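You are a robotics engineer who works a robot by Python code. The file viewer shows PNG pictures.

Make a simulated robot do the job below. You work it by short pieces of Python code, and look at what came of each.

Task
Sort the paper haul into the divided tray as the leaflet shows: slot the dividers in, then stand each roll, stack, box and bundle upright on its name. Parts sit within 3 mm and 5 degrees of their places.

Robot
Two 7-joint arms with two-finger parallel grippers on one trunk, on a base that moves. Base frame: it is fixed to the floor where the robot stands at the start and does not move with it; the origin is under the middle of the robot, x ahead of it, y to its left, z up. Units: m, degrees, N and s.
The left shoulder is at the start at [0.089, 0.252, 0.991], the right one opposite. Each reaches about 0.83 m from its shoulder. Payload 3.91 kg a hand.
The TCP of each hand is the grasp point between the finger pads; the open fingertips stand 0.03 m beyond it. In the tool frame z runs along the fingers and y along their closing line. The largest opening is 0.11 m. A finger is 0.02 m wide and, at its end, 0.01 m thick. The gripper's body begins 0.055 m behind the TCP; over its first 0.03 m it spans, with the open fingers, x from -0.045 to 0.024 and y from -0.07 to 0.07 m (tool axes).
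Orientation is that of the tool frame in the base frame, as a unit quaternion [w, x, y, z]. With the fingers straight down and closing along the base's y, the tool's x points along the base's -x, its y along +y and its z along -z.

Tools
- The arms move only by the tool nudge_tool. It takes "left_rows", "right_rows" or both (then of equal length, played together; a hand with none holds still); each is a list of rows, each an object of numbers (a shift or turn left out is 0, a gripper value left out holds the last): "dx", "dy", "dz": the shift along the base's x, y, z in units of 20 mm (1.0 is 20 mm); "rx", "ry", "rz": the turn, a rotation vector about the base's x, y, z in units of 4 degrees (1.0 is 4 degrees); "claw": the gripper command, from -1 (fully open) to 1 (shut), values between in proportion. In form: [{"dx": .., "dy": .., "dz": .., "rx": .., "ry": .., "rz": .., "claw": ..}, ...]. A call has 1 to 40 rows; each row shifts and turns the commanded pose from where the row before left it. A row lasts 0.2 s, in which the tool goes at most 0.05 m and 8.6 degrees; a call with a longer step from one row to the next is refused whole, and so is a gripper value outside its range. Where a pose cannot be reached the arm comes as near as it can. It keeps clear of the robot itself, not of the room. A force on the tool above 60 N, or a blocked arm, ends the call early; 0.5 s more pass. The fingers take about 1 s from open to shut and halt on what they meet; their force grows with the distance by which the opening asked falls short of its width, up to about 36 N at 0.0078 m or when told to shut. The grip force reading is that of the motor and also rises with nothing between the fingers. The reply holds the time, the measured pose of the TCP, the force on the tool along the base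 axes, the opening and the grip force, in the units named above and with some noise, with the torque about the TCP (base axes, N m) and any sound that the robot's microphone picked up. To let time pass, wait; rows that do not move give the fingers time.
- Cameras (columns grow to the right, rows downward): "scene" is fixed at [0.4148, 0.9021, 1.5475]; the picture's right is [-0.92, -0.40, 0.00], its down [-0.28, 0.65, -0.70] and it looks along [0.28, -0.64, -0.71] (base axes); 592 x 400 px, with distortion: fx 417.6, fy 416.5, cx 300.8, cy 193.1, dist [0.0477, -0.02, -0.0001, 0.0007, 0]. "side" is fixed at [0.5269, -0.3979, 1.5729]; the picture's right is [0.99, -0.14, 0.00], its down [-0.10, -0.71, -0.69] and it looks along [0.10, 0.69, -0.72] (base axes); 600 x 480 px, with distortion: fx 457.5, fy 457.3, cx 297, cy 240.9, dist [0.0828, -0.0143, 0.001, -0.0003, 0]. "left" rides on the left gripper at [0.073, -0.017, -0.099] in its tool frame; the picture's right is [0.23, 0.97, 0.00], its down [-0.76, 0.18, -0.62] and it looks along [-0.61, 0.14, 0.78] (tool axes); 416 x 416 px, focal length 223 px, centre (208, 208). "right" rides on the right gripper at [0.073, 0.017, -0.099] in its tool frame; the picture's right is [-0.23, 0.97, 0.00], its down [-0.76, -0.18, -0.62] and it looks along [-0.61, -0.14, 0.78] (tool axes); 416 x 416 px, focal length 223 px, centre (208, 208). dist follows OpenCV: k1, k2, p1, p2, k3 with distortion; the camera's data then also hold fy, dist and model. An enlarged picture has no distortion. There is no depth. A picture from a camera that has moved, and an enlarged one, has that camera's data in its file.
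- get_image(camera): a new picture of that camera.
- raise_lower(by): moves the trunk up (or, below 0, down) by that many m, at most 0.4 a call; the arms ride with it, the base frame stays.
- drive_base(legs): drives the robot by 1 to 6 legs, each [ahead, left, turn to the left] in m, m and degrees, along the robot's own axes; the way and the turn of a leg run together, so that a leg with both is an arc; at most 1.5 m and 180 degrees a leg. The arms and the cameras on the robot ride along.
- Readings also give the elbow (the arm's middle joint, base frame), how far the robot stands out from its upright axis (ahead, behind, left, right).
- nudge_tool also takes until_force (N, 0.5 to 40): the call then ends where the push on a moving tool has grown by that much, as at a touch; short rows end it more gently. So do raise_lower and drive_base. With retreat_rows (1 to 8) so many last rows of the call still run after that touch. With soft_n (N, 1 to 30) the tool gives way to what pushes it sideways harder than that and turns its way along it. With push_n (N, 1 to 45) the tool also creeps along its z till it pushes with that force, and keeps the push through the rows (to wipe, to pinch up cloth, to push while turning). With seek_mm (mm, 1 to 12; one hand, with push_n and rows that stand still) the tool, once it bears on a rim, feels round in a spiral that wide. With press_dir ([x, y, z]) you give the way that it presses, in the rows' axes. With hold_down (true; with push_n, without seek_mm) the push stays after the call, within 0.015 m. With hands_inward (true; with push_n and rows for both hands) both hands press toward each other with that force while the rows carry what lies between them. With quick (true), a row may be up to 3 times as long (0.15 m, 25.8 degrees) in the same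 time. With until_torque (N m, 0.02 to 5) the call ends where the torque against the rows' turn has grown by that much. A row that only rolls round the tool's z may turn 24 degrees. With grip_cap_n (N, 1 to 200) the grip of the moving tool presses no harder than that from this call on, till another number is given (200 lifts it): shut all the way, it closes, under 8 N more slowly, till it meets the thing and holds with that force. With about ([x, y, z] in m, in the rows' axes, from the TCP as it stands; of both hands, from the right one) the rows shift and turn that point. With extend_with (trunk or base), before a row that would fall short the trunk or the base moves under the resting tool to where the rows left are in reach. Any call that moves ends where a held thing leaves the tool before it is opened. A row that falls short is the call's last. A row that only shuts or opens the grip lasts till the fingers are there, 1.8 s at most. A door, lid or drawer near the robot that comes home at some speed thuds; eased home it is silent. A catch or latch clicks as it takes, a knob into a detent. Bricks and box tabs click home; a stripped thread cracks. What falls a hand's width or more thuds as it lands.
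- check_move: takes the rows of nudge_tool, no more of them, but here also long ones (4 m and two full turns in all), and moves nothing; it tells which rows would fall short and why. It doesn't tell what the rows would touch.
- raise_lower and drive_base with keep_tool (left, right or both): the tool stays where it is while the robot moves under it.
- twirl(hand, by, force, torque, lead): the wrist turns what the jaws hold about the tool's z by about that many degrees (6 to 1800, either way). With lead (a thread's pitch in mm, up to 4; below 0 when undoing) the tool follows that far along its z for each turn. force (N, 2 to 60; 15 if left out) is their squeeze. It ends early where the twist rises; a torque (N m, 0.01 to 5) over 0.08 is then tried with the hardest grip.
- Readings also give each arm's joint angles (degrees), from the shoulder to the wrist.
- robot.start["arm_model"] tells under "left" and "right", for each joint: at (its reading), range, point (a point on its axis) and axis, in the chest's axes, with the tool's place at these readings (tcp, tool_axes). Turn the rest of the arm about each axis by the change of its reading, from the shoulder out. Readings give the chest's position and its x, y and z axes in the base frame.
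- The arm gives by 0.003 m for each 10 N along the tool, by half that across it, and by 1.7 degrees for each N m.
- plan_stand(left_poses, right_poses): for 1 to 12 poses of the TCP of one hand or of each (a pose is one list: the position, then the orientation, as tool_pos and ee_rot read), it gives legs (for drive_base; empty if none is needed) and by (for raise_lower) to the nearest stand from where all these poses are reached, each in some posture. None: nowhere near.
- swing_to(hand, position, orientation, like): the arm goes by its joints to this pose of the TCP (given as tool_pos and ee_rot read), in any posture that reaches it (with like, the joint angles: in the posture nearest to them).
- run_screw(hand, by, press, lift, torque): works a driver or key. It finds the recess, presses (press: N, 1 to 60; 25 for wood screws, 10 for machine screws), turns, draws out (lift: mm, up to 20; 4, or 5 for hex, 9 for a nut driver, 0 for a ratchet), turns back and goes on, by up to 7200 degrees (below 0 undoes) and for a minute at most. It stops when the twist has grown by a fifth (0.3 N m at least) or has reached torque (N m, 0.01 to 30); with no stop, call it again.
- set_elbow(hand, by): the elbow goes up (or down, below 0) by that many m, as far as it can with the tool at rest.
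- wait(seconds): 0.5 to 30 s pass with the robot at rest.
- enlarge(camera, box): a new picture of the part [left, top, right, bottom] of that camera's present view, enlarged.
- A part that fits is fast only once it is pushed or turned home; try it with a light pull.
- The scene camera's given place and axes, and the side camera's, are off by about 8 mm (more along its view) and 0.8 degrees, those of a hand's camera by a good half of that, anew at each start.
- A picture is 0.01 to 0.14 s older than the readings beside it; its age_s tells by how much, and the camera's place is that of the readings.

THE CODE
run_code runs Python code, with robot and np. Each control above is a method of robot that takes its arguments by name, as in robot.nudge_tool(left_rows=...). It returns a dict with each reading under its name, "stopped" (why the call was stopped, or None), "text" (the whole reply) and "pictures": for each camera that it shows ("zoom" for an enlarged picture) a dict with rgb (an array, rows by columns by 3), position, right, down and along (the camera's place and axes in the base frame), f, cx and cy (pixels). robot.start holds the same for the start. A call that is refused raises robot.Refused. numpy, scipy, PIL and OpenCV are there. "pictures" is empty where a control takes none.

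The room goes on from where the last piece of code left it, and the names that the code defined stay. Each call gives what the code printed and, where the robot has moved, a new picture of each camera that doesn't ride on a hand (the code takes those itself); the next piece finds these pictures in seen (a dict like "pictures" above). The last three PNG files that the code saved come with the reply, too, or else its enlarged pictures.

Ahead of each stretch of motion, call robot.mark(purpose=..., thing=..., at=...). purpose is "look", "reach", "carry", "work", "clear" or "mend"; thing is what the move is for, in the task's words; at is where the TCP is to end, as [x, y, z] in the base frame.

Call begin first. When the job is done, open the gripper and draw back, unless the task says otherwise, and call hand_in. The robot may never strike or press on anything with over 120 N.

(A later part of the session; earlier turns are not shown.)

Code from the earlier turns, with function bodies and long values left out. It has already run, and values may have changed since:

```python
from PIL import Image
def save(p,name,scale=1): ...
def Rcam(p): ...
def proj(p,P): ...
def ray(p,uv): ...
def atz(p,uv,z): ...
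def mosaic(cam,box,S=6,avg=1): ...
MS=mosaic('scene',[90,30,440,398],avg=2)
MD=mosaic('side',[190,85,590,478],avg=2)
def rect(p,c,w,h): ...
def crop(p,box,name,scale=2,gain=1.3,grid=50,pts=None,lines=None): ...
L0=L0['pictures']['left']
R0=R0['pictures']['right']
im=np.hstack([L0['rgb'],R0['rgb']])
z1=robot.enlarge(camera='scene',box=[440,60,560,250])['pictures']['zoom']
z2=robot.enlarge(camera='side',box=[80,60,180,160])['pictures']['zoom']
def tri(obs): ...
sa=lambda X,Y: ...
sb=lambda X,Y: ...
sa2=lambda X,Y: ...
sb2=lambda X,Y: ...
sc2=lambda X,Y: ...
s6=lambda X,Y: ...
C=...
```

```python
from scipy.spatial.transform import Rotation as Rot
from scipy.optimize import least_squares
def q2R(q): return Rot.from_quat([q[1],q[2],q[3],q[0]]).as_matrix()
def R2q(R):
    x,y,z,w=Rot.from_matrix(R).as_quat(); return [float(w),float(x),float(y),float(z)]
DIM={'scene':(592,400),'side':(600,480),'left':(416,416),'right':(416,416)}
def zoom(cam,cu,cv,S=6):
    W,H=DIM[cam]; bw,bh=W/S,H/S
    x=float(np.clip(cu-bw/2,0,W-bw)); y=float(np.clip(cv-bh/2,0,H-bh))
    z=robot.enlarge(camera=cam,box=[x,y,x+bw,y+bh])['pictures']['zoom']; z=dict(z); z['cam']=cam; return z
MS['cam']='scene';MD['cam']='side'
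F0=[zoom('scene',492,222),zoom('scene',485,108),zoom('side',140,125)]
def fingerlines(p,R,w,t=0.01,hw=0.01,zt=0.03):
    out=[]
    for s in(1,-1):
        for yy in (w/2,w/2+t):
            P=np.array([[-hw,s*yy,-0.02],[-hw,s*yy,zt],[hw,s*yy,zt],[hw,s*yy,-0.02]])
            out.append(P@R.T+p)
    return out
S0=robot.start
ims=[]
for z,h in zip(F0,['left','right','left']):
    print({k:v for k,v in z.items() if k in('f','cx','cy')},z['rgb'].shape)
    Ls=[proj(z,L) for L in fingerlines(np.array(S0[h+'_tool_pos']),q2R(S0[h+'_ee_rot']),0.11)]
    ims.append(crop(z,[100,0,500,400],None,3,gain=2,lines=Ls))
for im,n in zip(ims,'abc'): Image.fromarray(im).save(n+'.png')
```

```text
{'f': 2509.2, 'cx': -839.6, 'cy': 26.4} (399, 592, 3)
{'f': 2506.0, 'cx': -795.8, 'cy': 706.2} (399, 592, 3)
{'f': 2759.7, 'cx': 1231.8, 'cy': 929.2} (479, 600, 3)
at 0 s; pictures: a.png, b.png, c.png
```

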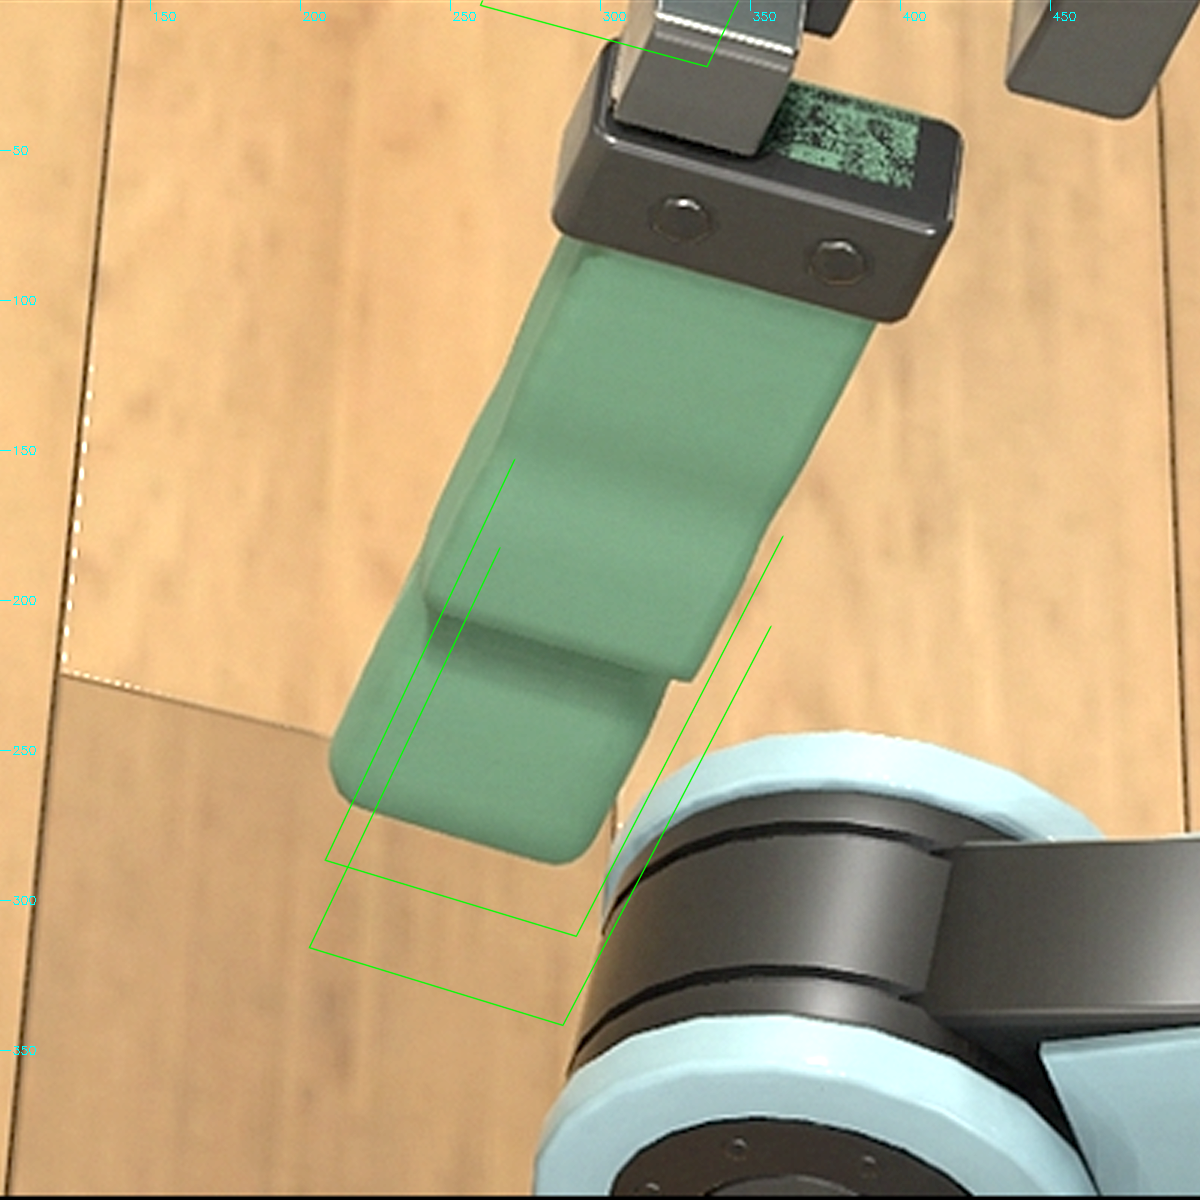

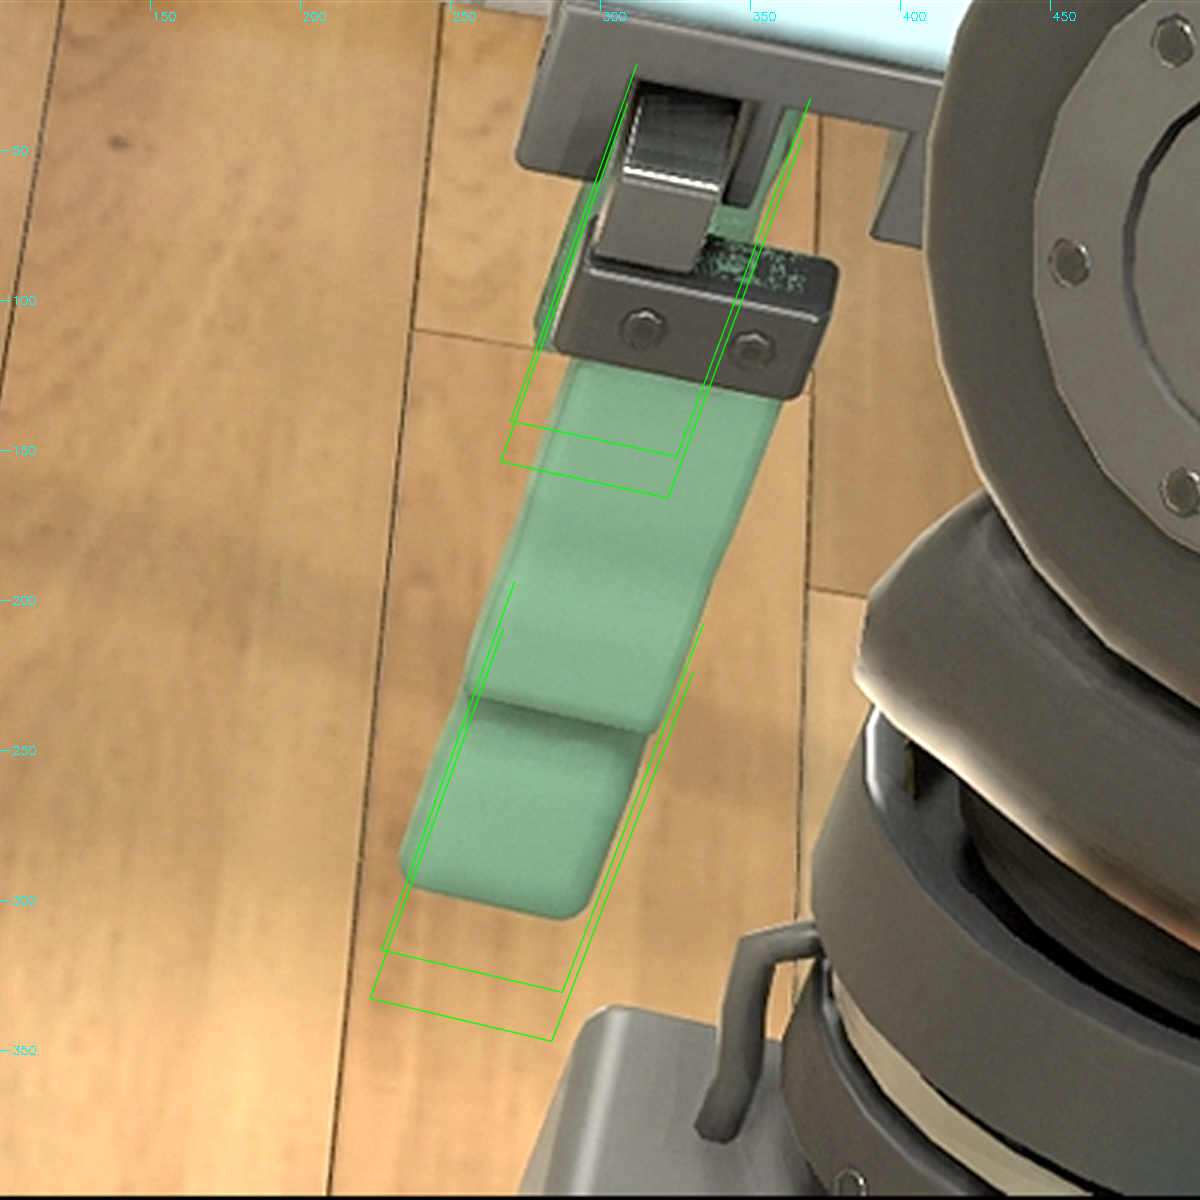

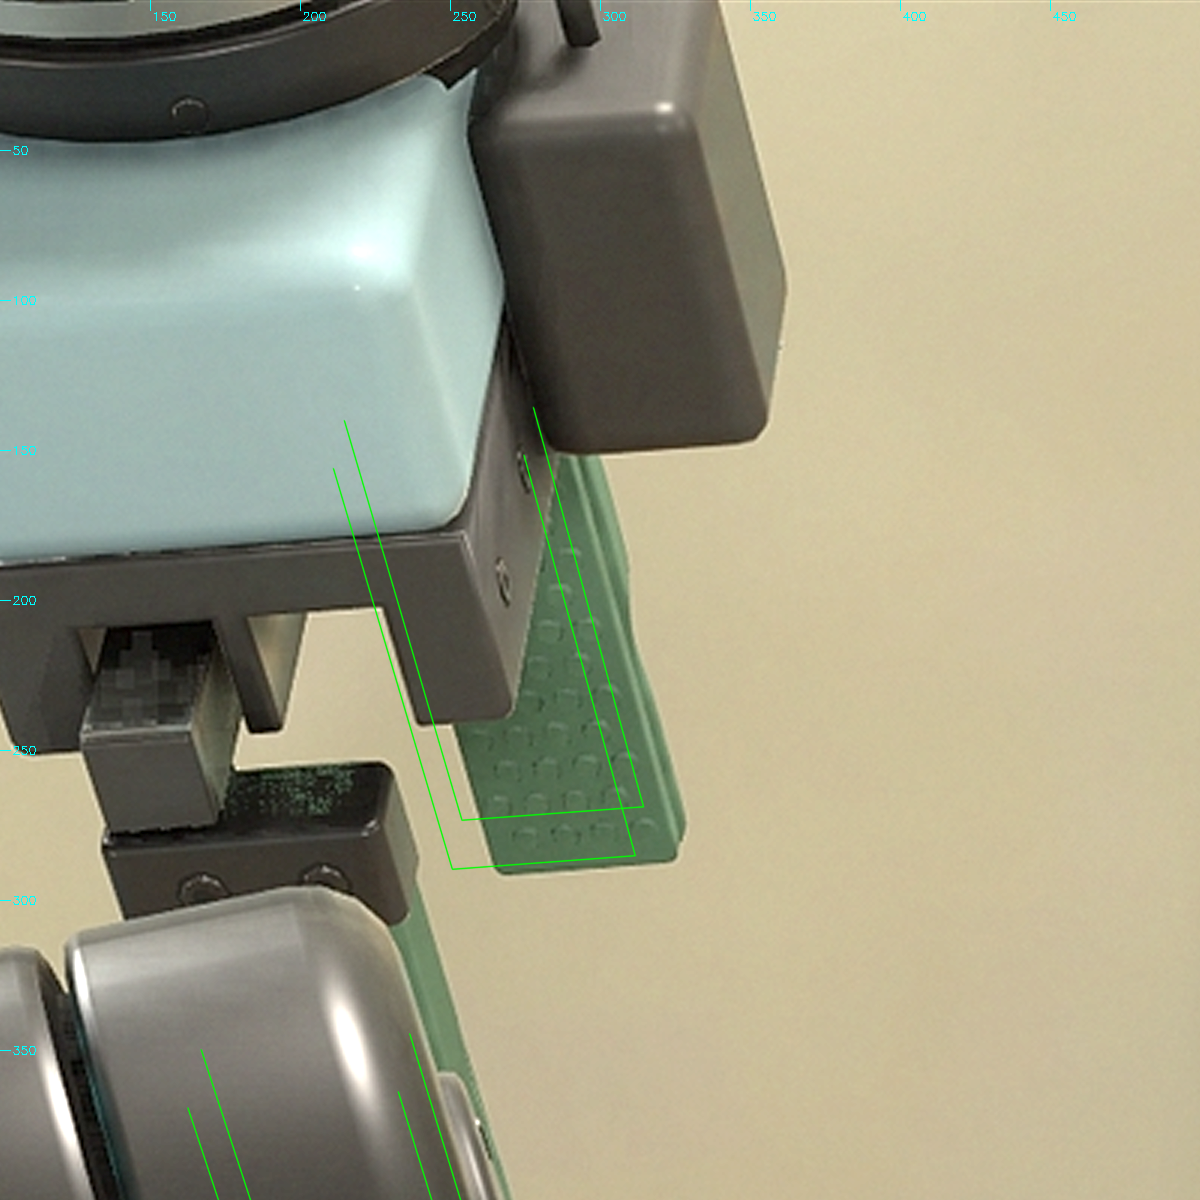

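```python
HL0=mosaic('left',[0,110,380,300],S=5); HR0=mosaic('right',[0,110,416,300],S=5)
HL0['cam']='left';HR0['cam']='right'
for H,h,n in((HL0,'left','a'),(HR0,'right','b')):
    Ls=[proj(H,L) for L in fingerlines(np.array(S0[h+'_tool_pos']),q2R(S0[h+'_ee_rot']),0.11)]
    crop(H,[0,0,H['rgb'].shape[1],H['rgb'].shape[0]],n+'.png',1,gain=1,lines=Ls,grid=100)
    print(H['position'],H['along'])
```

```text
[0.2494 0.3634 1.1866] [ 0.606   0.1418 -0.7827]
[0.2882 0.0781 1.1537] [ 0.6071 -0.1409 -0.782 ]
at 0 s; pictures: a.png
```

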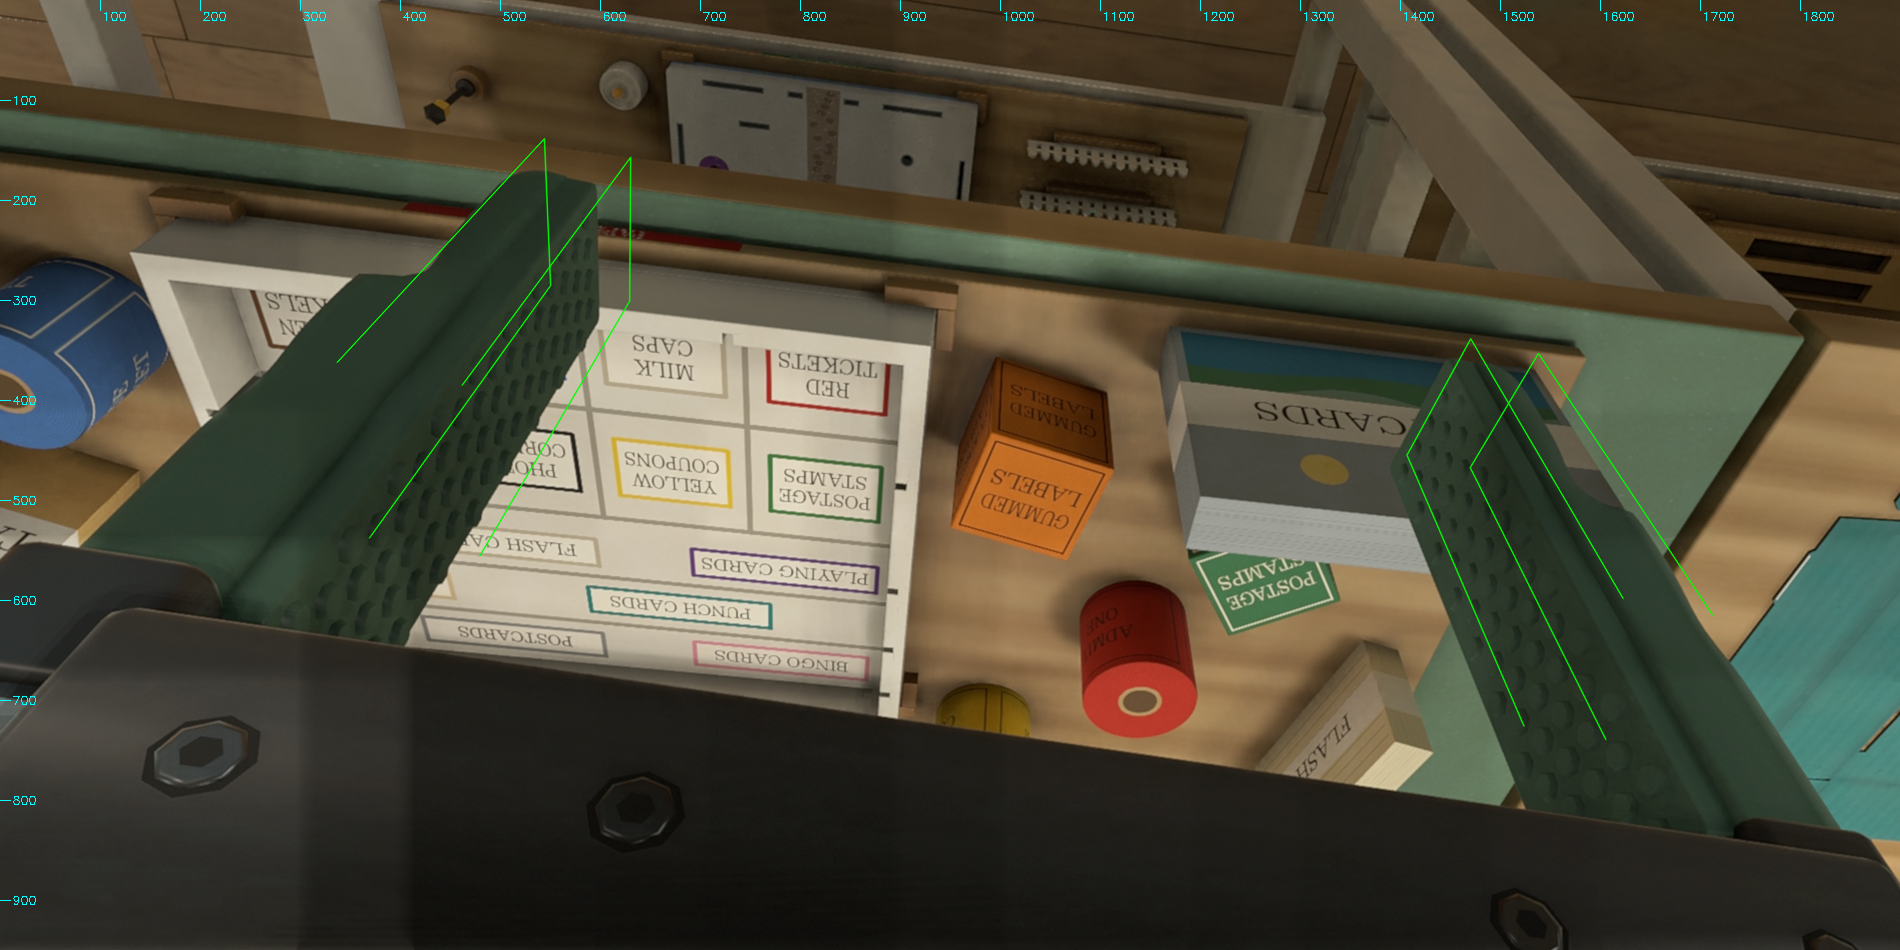

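View /workdir/runs/start0/b.png

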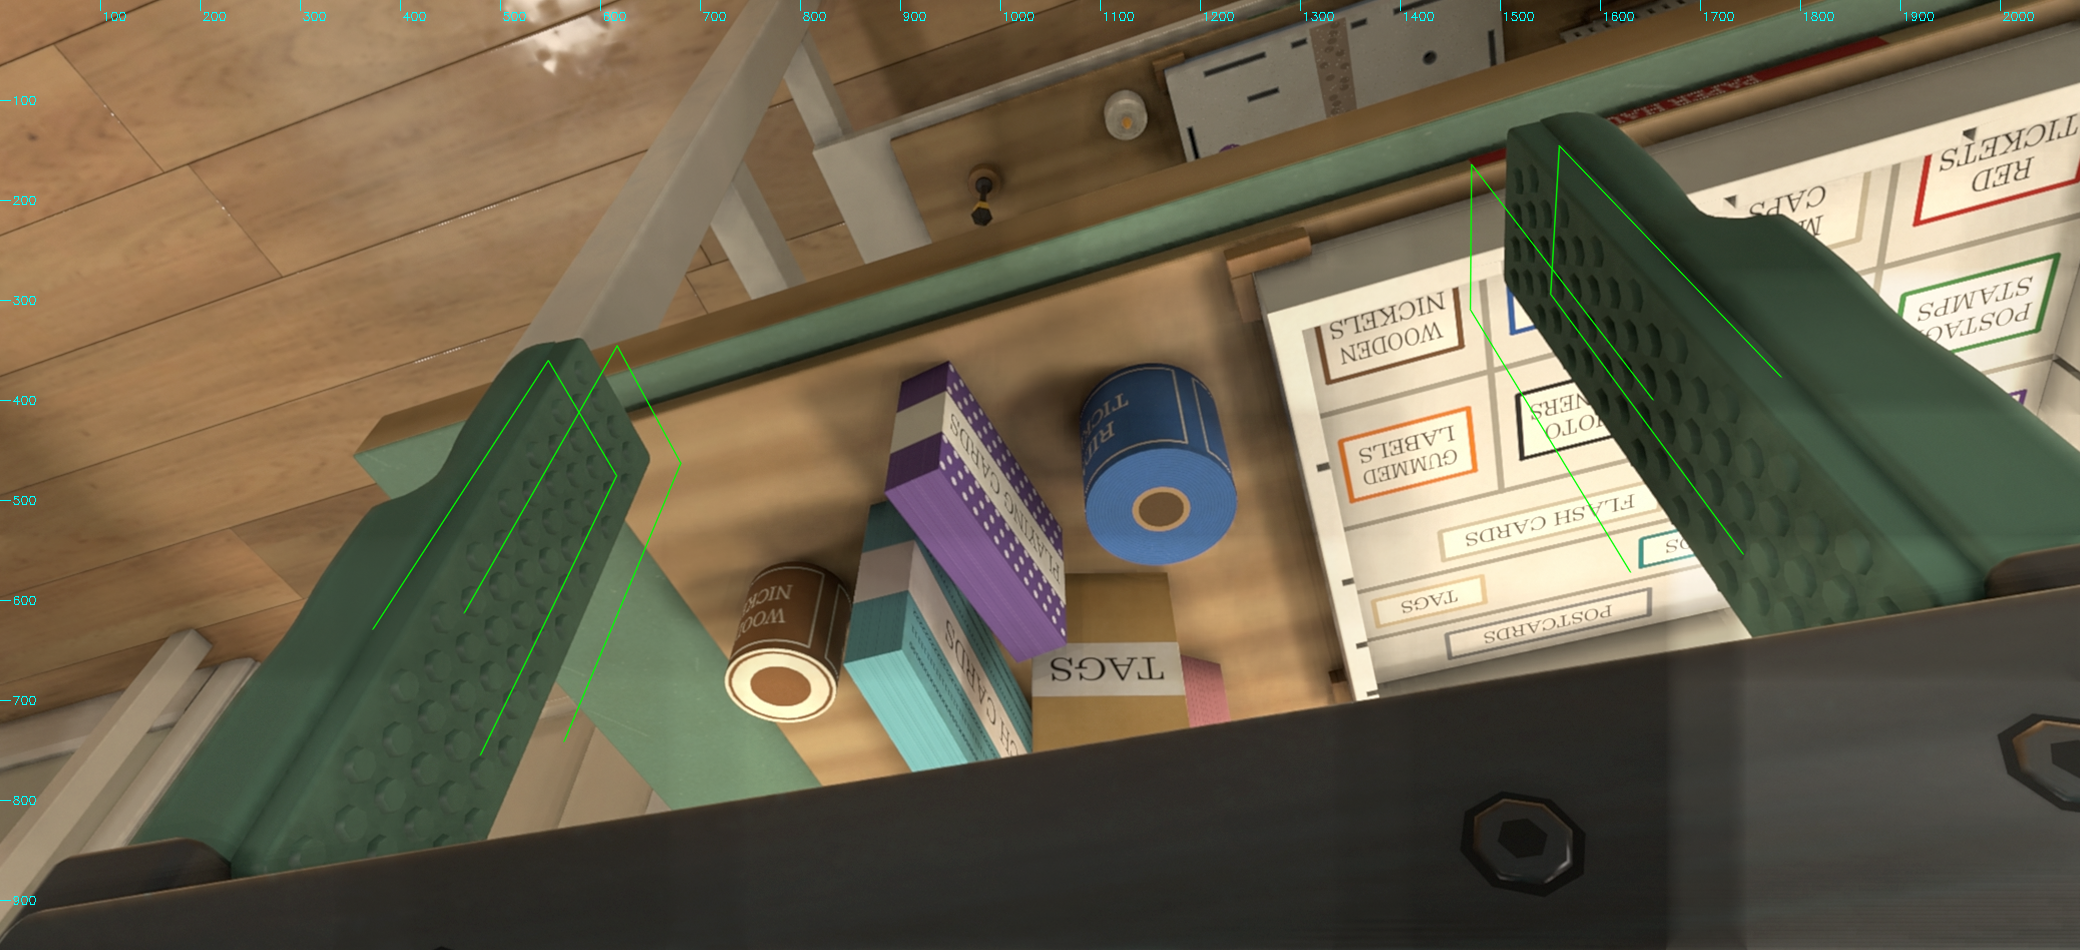

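```python
lib='''
import numpy as np, cv2
from scipy.spatial.transform import Rotation as Rot
from scipy.optimize import least_squares
from scipy.ndimage import map_coordinates, gaussian_filter1d
def rv(v): return cv2.Rodrigues(np.asarray(v,float))[0]
def Rz(a):
    c,s=np.cos(np.radians(a)),np.sin(np.radians(a)); return np.array([[c,-s,0],[s,c,0],[0,0,1.]])
def orth(M):
    u,_,vt=np.linalg.svd(M); return u@vt
def camtrue(p,V):
    # corrected camera: returns R (rows right, down, along), position
    if '_R' not in p: p['_R']=orth(np.array([p['right'],p['down'],p['along']],float)); p['_o']=np.array(p['position'],float)
    c=p['cam']; R=p['_R']; o=p['_o']
    o=o+R.T@V[c+'_t']; R=rv(V[c+'_r'])@R
    if 'shot' in p:
        o=o+V[p['shot']+'_t']; R=R@rv(V[p['shot']+'_r']).T
    return R,o
def pj(p,P,V):
    R,o=camtrue(p,V); q=(np.asarray(P,float)-o)@R.T
    return np.stack([p['f']*q[...,0]/q[...,2]+p['cx']-0.5,p['f']*q[...,1]/q[...,2]+p['cy']-0.5],-1)
def rayV(p,uv,V):
    R,o=camtrue(p,V); uv=np.asarray(uv,float)
    d=np.stack([(uv[...,0]+0.5-p['cx'])/p['f'],(uv[...,1]+0.5-p['cy'])/p['f'],np.ones(uv.shape[:-1])],-1)@R
    return o,d
def atzV(p,uv,z,V):
    o,d=rayV(p,uv,V); return o+d*((z-o[2])/d[...,2])[...,None]
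def triV(obs,V):
    A=np.zeros((3,3));b=np.zeros(3);L=[]
    for p,uv in obs:
        o,d=rayV(p,uv,V);d/=np.linalg.norm(d);M=np.eye(3)-np.outer(d,d);A+=M;b+=M@o;L.append((o,d))
    X=np.linalg.solve(A,b)
    return X,np.array([np.linalg.norm((X-o)-d*((X-o)@d)) for o,d in L])
def solve(V,names,resfns,priors,loss='soft_l1',nfev=30):
    sz=[np.size(V[n]) for n in names]; sc=[np.ndim(V[n])==0 for n in names]
    x0=np.concatenate([np.atleast_1d(V[n]).astype(float) for n in names])
    def unpack(x):
        W=dict(V);i=0
        for n,s,c in zip(names,sz,sc):
            W[n]=float(x[i]) if c else x[i:i+s].copy(); i+=s
        return W
    def f(x):
        W=unpack(x); r=[np.ravel(g(W)) for g in resfns]
        r=np.concatenate(r)
        if loss!='linear': r=np.sign(r)*np.sqrt(2*4*(np.sqrt(1+r*r/4)-1)+1e-300)
        pr=[np.ravel((W[n]-priors[n][0])/priors[n][1]) for n in names if n in priors]
        return np.concatenate([r]+pr)
    s=least_squares(f,x0,x_scale='jac',method='trf',max_nfev=nfev,diff_step=None)
    W=unpack(s.x)
    try: sd=unpack(np.sqrt(np.abs(np.diag(np.linalg.inv(s.jac.T@s.jac)))))
    except Exception: sd=None
    return W,sd,s.cost
def ptobs(p,uv,fn,sig=1.0):
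    uv=np.asarray(uv,float)
    return lambda V:(pj(p,fn(V),V)-uv)/sig
def lineobs(p,pts,fn,sig=0.5):
    pts=np.asarray(pts,float)
    def g(V):
        a,b=pj(p,np.array(fn(V)),V); d=(b-a)/np.linalg.norm(b-a)
        return ((pts-a)@np.array([-d[1],d[0]]))/sig
    return g
def lin(p):
    if '_lin' not in p: p['_lin']=(p['rgb'].astype(np.float32)/255)**1.0
    return p['_lin']
def profile(p,a,b,t0,t1,rng,step=0.25):
    d=(b-a);L=np.linalg.norm(d);d=d/L;n=np.array([-d[1],d[0]])
    ts=np.linspace(t0,t1,max(3,int(L*(t1-t0))));s=np.arange(-rng,rng+1e-6,step)
    P=a+ts[:,None,None]*(b-a)+s[None,:,None]*n
    im=cv2.remap(lin(p),P[...,0].astype(np.float32),P[...,1].astype(np.float32),cv2.INTER_CUBIC,borderMode=cv2.BORDER_REPLICATE)
    H,W=p['rgb'].shape[:2]
    ok=P[...,0].min()>3 and P[...,1].min()>3 and P[...,0].max()<W-4 and P[...,1].max()<H-4
    return s,im.mean(0),n,ok
def findedge(p,a,b,rng=3,seg=25,mode='edge',hw=None,thr=0.012):
    # returns points on the strongest edge (or the middle of a dark band) near a-b
    L=np.linalg.norm(b-a);k=max(1,int(round(L/seg)));out=[]
    for i in range(k):
        t0,t1=i/k,(i+1)/k
        s,pr,n,ok=profile(p,a,b,t0,t1,rng+4+(hw or 0))
        if not ok: continue
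        g=gaussian_filter1d(pr,3,axis=0,order=1)*4
        if mode=='edge': m=np.linalg.norm(g,axis=1)
        elif mode=='up': m=g.sum(1)/1.73
        elif mode=='dn': m=-g.sum(1)/1.73
        elif mode=='band':
            gg=g.sum(1)/1.73; m=(np.interp(s+hw,s,gg)-np.interp(s-hw,s,gg))/2
        mm=np.where(np.abs(s)<=rng,m,-9);j=int(np.argmax(mm))
        if m[j]<thr or m[j]<m[j-1] or m[j]<m[j+1]: continue
        off=s[j]+0.25*0.5*(m[j-1]-m[j+1])/(m[j-1]-2*m[j]+m[j+1]-1e-12)
        out.append(a+(t0+t1)/2*(b-a)+off*n)
    return np.array(out).reshape(-1,2)
'''
open('lib.py','w').write(lib); exec(lib)
V={};PRI={}
def addp(n,v,sig=None):
    V[n]=np.array(v,float) if np.ndim(v) else float(v)
    if sig is not None: PRI[n]=(np.array(v,float),np.array(sig,float))
for c in('scene','side'): addp(c+'_t',[0,0,0],[0.005,0.005,0.008]); addp(c+'_r',[0,0,0],np.radians(0.55))
for c in('left','right'): addp(c+'_t',[0,0,0],[0.003,0.003,0.004]); addp(c+'_r',[0,0,0],np.radians(0.35))
def newshot(n,st=0.0007,sr=0.1): addp(n+'_t',[0,0,0],st); addp(n+'_r',[0,0,0],np.radians(sr))
newshot('s0L');newshot('s0R'); HL0['shot']='s0L';HR0['shot']='s0R'
addp('T',[0.572,0.238,0.853]);addp('Tyaw',5.0);addp('Tin',[0.103,0.1245]);addp('Tout',[0.112,0.1335]);addp('Td',0.027)
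addp('Su',[-0.047,0.011,0.046,0.075]);addp('Sv',[-0.0627,0,0.0627]);addp('zb',0.821)
def tr(V,u,v,w=0): return V['T']+Rz(V['Tyaw'])@np.array([u,v,w])
OBS=[]
def both(name,fn,extra=()):
    OBS.append(ptobs(MS,C[name][0],fn,1.));OBS.append(ptobs(MD,C[name][1],fn,1.))
    for p,uv in extra: OBS.append(ptobs(p,uv,fn,1.5))
both('o_nl',lambda V:tr(V,-V['Tout'][0],V['Tout'][1]),[(HL0,(930,347))])
both('o_fl',lambda V:tr(V,V['Tout'][0],V['Tout'][1]))
both('o_nr',lambda V:tr(V,-V['Tout'][0],-V['Tout'][1]),[(HL0,(131,253)),(HR0,(1267,313))])
both('i_nl',lambda V:tr(V,-V['Tin'][0],V['Tin'][1]),[(HL0,(904,365))])
both('i_fl',lambda V:tr(V,V['Tin'][0],V['Tin'][1]))
both('i_nr',lambda V:tr(V,-V['Tin'][0],-V['Tin'][1]),[(HL0,(168,281)),(HR0,(1302,330))])
both('x1',lambda V:tr(V,V['Su'][0],V['Sv'][0],-V['Td']),[(HR0,(1491,372))])
both('x2',lambda V:tr(V,V['Su'][0],V['Sv'][1],-V['Td']),[(HL0,(591,409))])
both('x3',lambda V:tr(V,V['Su'][0],V['Sv'][2],-V['Td']),[(HL0,(747,426)),(HR0,(1881,270))])
free=[]
for k in C:
    if k[:2] in('o_','i_') or k[0]=='x': continue
    X,_=tri([(MS,C[k][0]),(MD,C[k][1])]); addp('P'+k,X); free.append('P'+k)
    both(k,lambda V,k=k:V['P'+k],[(HL0,(1586,360))] if k=='b_nl' else [])
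for k in('b_fl','b_fr','b_nr','b_nl'): OBS.append(lambda V,k=k:np.array([(V['P'+k][2]-V['zb'])/0.0005]))
# fingers
addp('fz',0.03,0.002);addp('fw',0.01,0.001);addp('fy',0.0,0.0005)
def handpose(rd,h): return np.array(rd[h+'_tool_pos'],float),q2R(rd[h+'_ee_rot']),float(rd[h+'_width'])
newshot('t0L');newshot('t0R')
def toolpt(V,hp,shot,x): return hp[0]+V[shot+'_t']+rv(V[shot+'_r'])@hp[1]@np.asarray(x,float)
def toolpt_cam(V,hp,img,shot,x): return toolpt(V,hp,shot,x)
hpL=handpose(S0,'left');hpR=handpose(S0,'right')
def pad(V,hp,shot,sx,sy,z=None): return toolpt(V,hp,shot,[sx*V['fw'],sy*(hp[2]/2+V['fy']),V['fz'] if z is None else z])
for img,hp,sh,pp in((HL0,hpL,'t0L',{(1,-1):(597,184),(-1,-1):(599,321),(1,1):(1452,358),(-1,1):(1391,467)}),(HR0,hpR,'t0R',{(1,-1):(583,337),(-1,-1):(651,459),(1,1):(1507,128),(-1,1):(1505,282)})):
    for (sx,sy),uv in pp.items(): OBS.append(ptobs(img,uv,lambda V,hp=hp,sh=sh,sx=sx,sy=sy:pad(V,hp,sh,sx,sy),3))
for img,hp,sh,sy,uv in((HL0,hpL,'t0L',-1,(405,645)),(HL0,hpL,'t0L',1,(1527,808)),(HR0,hpR,'t0R',-1,(487,839)),(HR0,hpR,'t0R',1,(1752,636))):
    OBS.append(lineobs(img,[uv],lambda V,hp=hp,sh=sh,sy=sy:[pad(V,hp,sh,-1,sy),pad(V,hp,sh,-1,sy,-0.02)],6))
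c3=lambda X,Y:(100+X/3,Y/3)
OBS.append(ptobs(F0[2],c3(498,876),lambda V:pad(V,hpL,'t0L',1,1),1.5));OBS.append(ptobs(F0[2],c3(680,862),lambda V:pad(V,hpL,'t0L',-1,1),1.5))
addp('scr',[0.006,0.015,-0.045],[0.002,0.004,0.01]); addp('ft',0.007,0.002)
def screw(V,hp,sh,sx,sy): return toolpt(V,hp,sh,[sx*V['scr'][0],sy*(hp[2]/2+V['scr'][1]),V['scr'][2]])
for img,hp,sh,sx,sy,uv in((F0[0],hpL,'t0L',-1,1,(681,219)),(F0[0],hpL,'t0L',1,1,(838,262)),(F0[1],hpR,'t0R',-1,1,(643,328)),(F0[1],hpR,'t0R',1,1,(752,350)),(F0[2],hpL,'t0L',1,-1,(203,895)),(F0[2],hpL,'t0L',-1,-1,(324,885))):
    OBS.append(ptobs(img,c3(*uv),lambda V,hp=hp,sh=sh,sx=sx,sy=sy:screw(V,hp,sh,sx,sy),1.2))
for img,hp,sh,uv in((F0[0],hpL,'t0L',(455,836)),(F0[1],hpR,'t0R',(490,904))):
    OBS.append(ptobs(img,c3(*uv),lambda V,hp=hp,sh=sh:toolpt(V,hp,sh,[0,hp[2]/2+V['ft'],V['fz']]),2.5))
W,sd,cost=solve(V,list(V),OBS,PRI); print(cost,len(OBS))
V=W
for k in V: print(k,np.round(V[k],4),np.round(sd[k],4))
```

```text
27.109254916493228 95
Traceback (most recent call last):
  File "code10", line 146, in <module>
    for k in V: print(k,np.round(V[k],4),np.round(sd[k],4))
                                                  ~~^^^
TypeError: 'NoneType' object is not subscriptable
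at 0 s; pictures: none, as the robot has not moved
```

```python
lib=lib.replace("np.linalg.inv(s.jac.T@s.jac)","np.linalg.inv(s.jac.T@s.jac+1e-3*np.eye(len(x0)))"); open('lib.py','w').write(lib); exec(lib)
addp('Sw',0.0045); addp('Sd',0.005)
def tray_edges():
    E=[]
    def A(name,fn,mode='edge',hw=0): E.append((name,fn,mode,hw))
    for s in(1,-1):
        A(f'ou{s}',lambda V,s=s:[tr(V,s*V['Tout'][0],-V['Tout'][1]+0.004),tr(V,s*V['Tout'][0],V['Tout'][1]-0.004)])
        A(f'ov{s}',lambda V,s=s:[tr(V,-V['Tout'][0]+0.004,s*V['Tout'][1]),tr(V,V['Tout'][0]-0.004,s*V['Tout'][1])])
        A(f'iu{s}',lambda V,s=s:[tr(V,s*V['Tin'][0],-V['Tin'][1]+0.004),tr(V,s*V['Tin'][0],V['Tin'][1]-0.004)])
        A(f'iv{s}',lambda V,s=s:[tr(V,-V['Tin'][0]+0.004,s*V['Tin'][1]),tr(V,V['Tin'][0]-0.004,s*V['Tin'][1])])
    for i in range(4):
        A(f'lu{i}',lambda V,i=i:[tr(V,V['Su'][i],-0.095,-V['Td']),tr(V,V['Su'][i],0.095,-V['Td'])],'band',0.0013)
    for i in range(3):
        A(f'lv{i}',lambda V,i=i:[tr(V,-0.085,V['Sv'][i],-V['Td']),tr(V,V['Su'][1]-0.005,V['Sv'][i],-V['Td'])],'band',0.0011)
    return E
def draw(p,fns,V): return [pj(p,np.array(f(V)),V) for f in fns]
E=tray_edges()
for k in V: 
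    if k[0]!='P': print(k,np.round(V[k],4))
crop(MS,[1130,700,1950,1430],'a.png',2,gain=1.0,lines=draw(MS,[e[1] for e in E],V));crop(MD,[170,730,1000,1520],'b.png',2,gain=1.0,lines=draw(MD,[e[1] for e in E],V));
```

```text
scene_t [ 0.0018  0.004  -0.0069]
scene_r [ 0.0081  0.0079 -0.0039]
side_t [-0.0099  0.0001  0.0038]
side_r [-0.0024 -0.002  -0.0041]
left_t [ 0.0033 -0.0018 -0.002 ]
left_r [ 0.0017  0.0057 -0.0044]
right_t [0.0001 0.0013 0.0078]
right_r [ 0.0037 -0.0006 -0.0071]
s0L_t [-0.0002  0.0001 -0.    ]
s0L_r [-0.0001 -0.0002 -0.0006]
s0R_t [ 0.0002 -0.     -0.0001]
s0R_r [ 0.0003 -0.0004 -0.0004]
T [0.5803 0.2498 0.8465]
Tyaw 4.9257
Tin [0.1037 0.1248]
Tout [0.1127 0.1339]
Td 0.0278
Su [    -0.048  -32935.8294 117177.7326 228679.1203]
Sv [-0.0629 -0.0001  0.0622]
zb 0.8127
fz 0.0285
fw 0.0097
fy 0.0008
t0L_t [-0.0001 -0.0004  0.0003]
t0L_r [-0.0013  0.0004 -0.    ]
t0R_t [ 0.0003  0.0002 -0.0001]
t0R_r [-0.0009  0.0001  0.0007]
scr [ 0.0056  0.0152 -0.049 ]
ft 0.0094
Sw 0.0045
Sd 0.005
at 0 s; pictures: a.png, b.png
```

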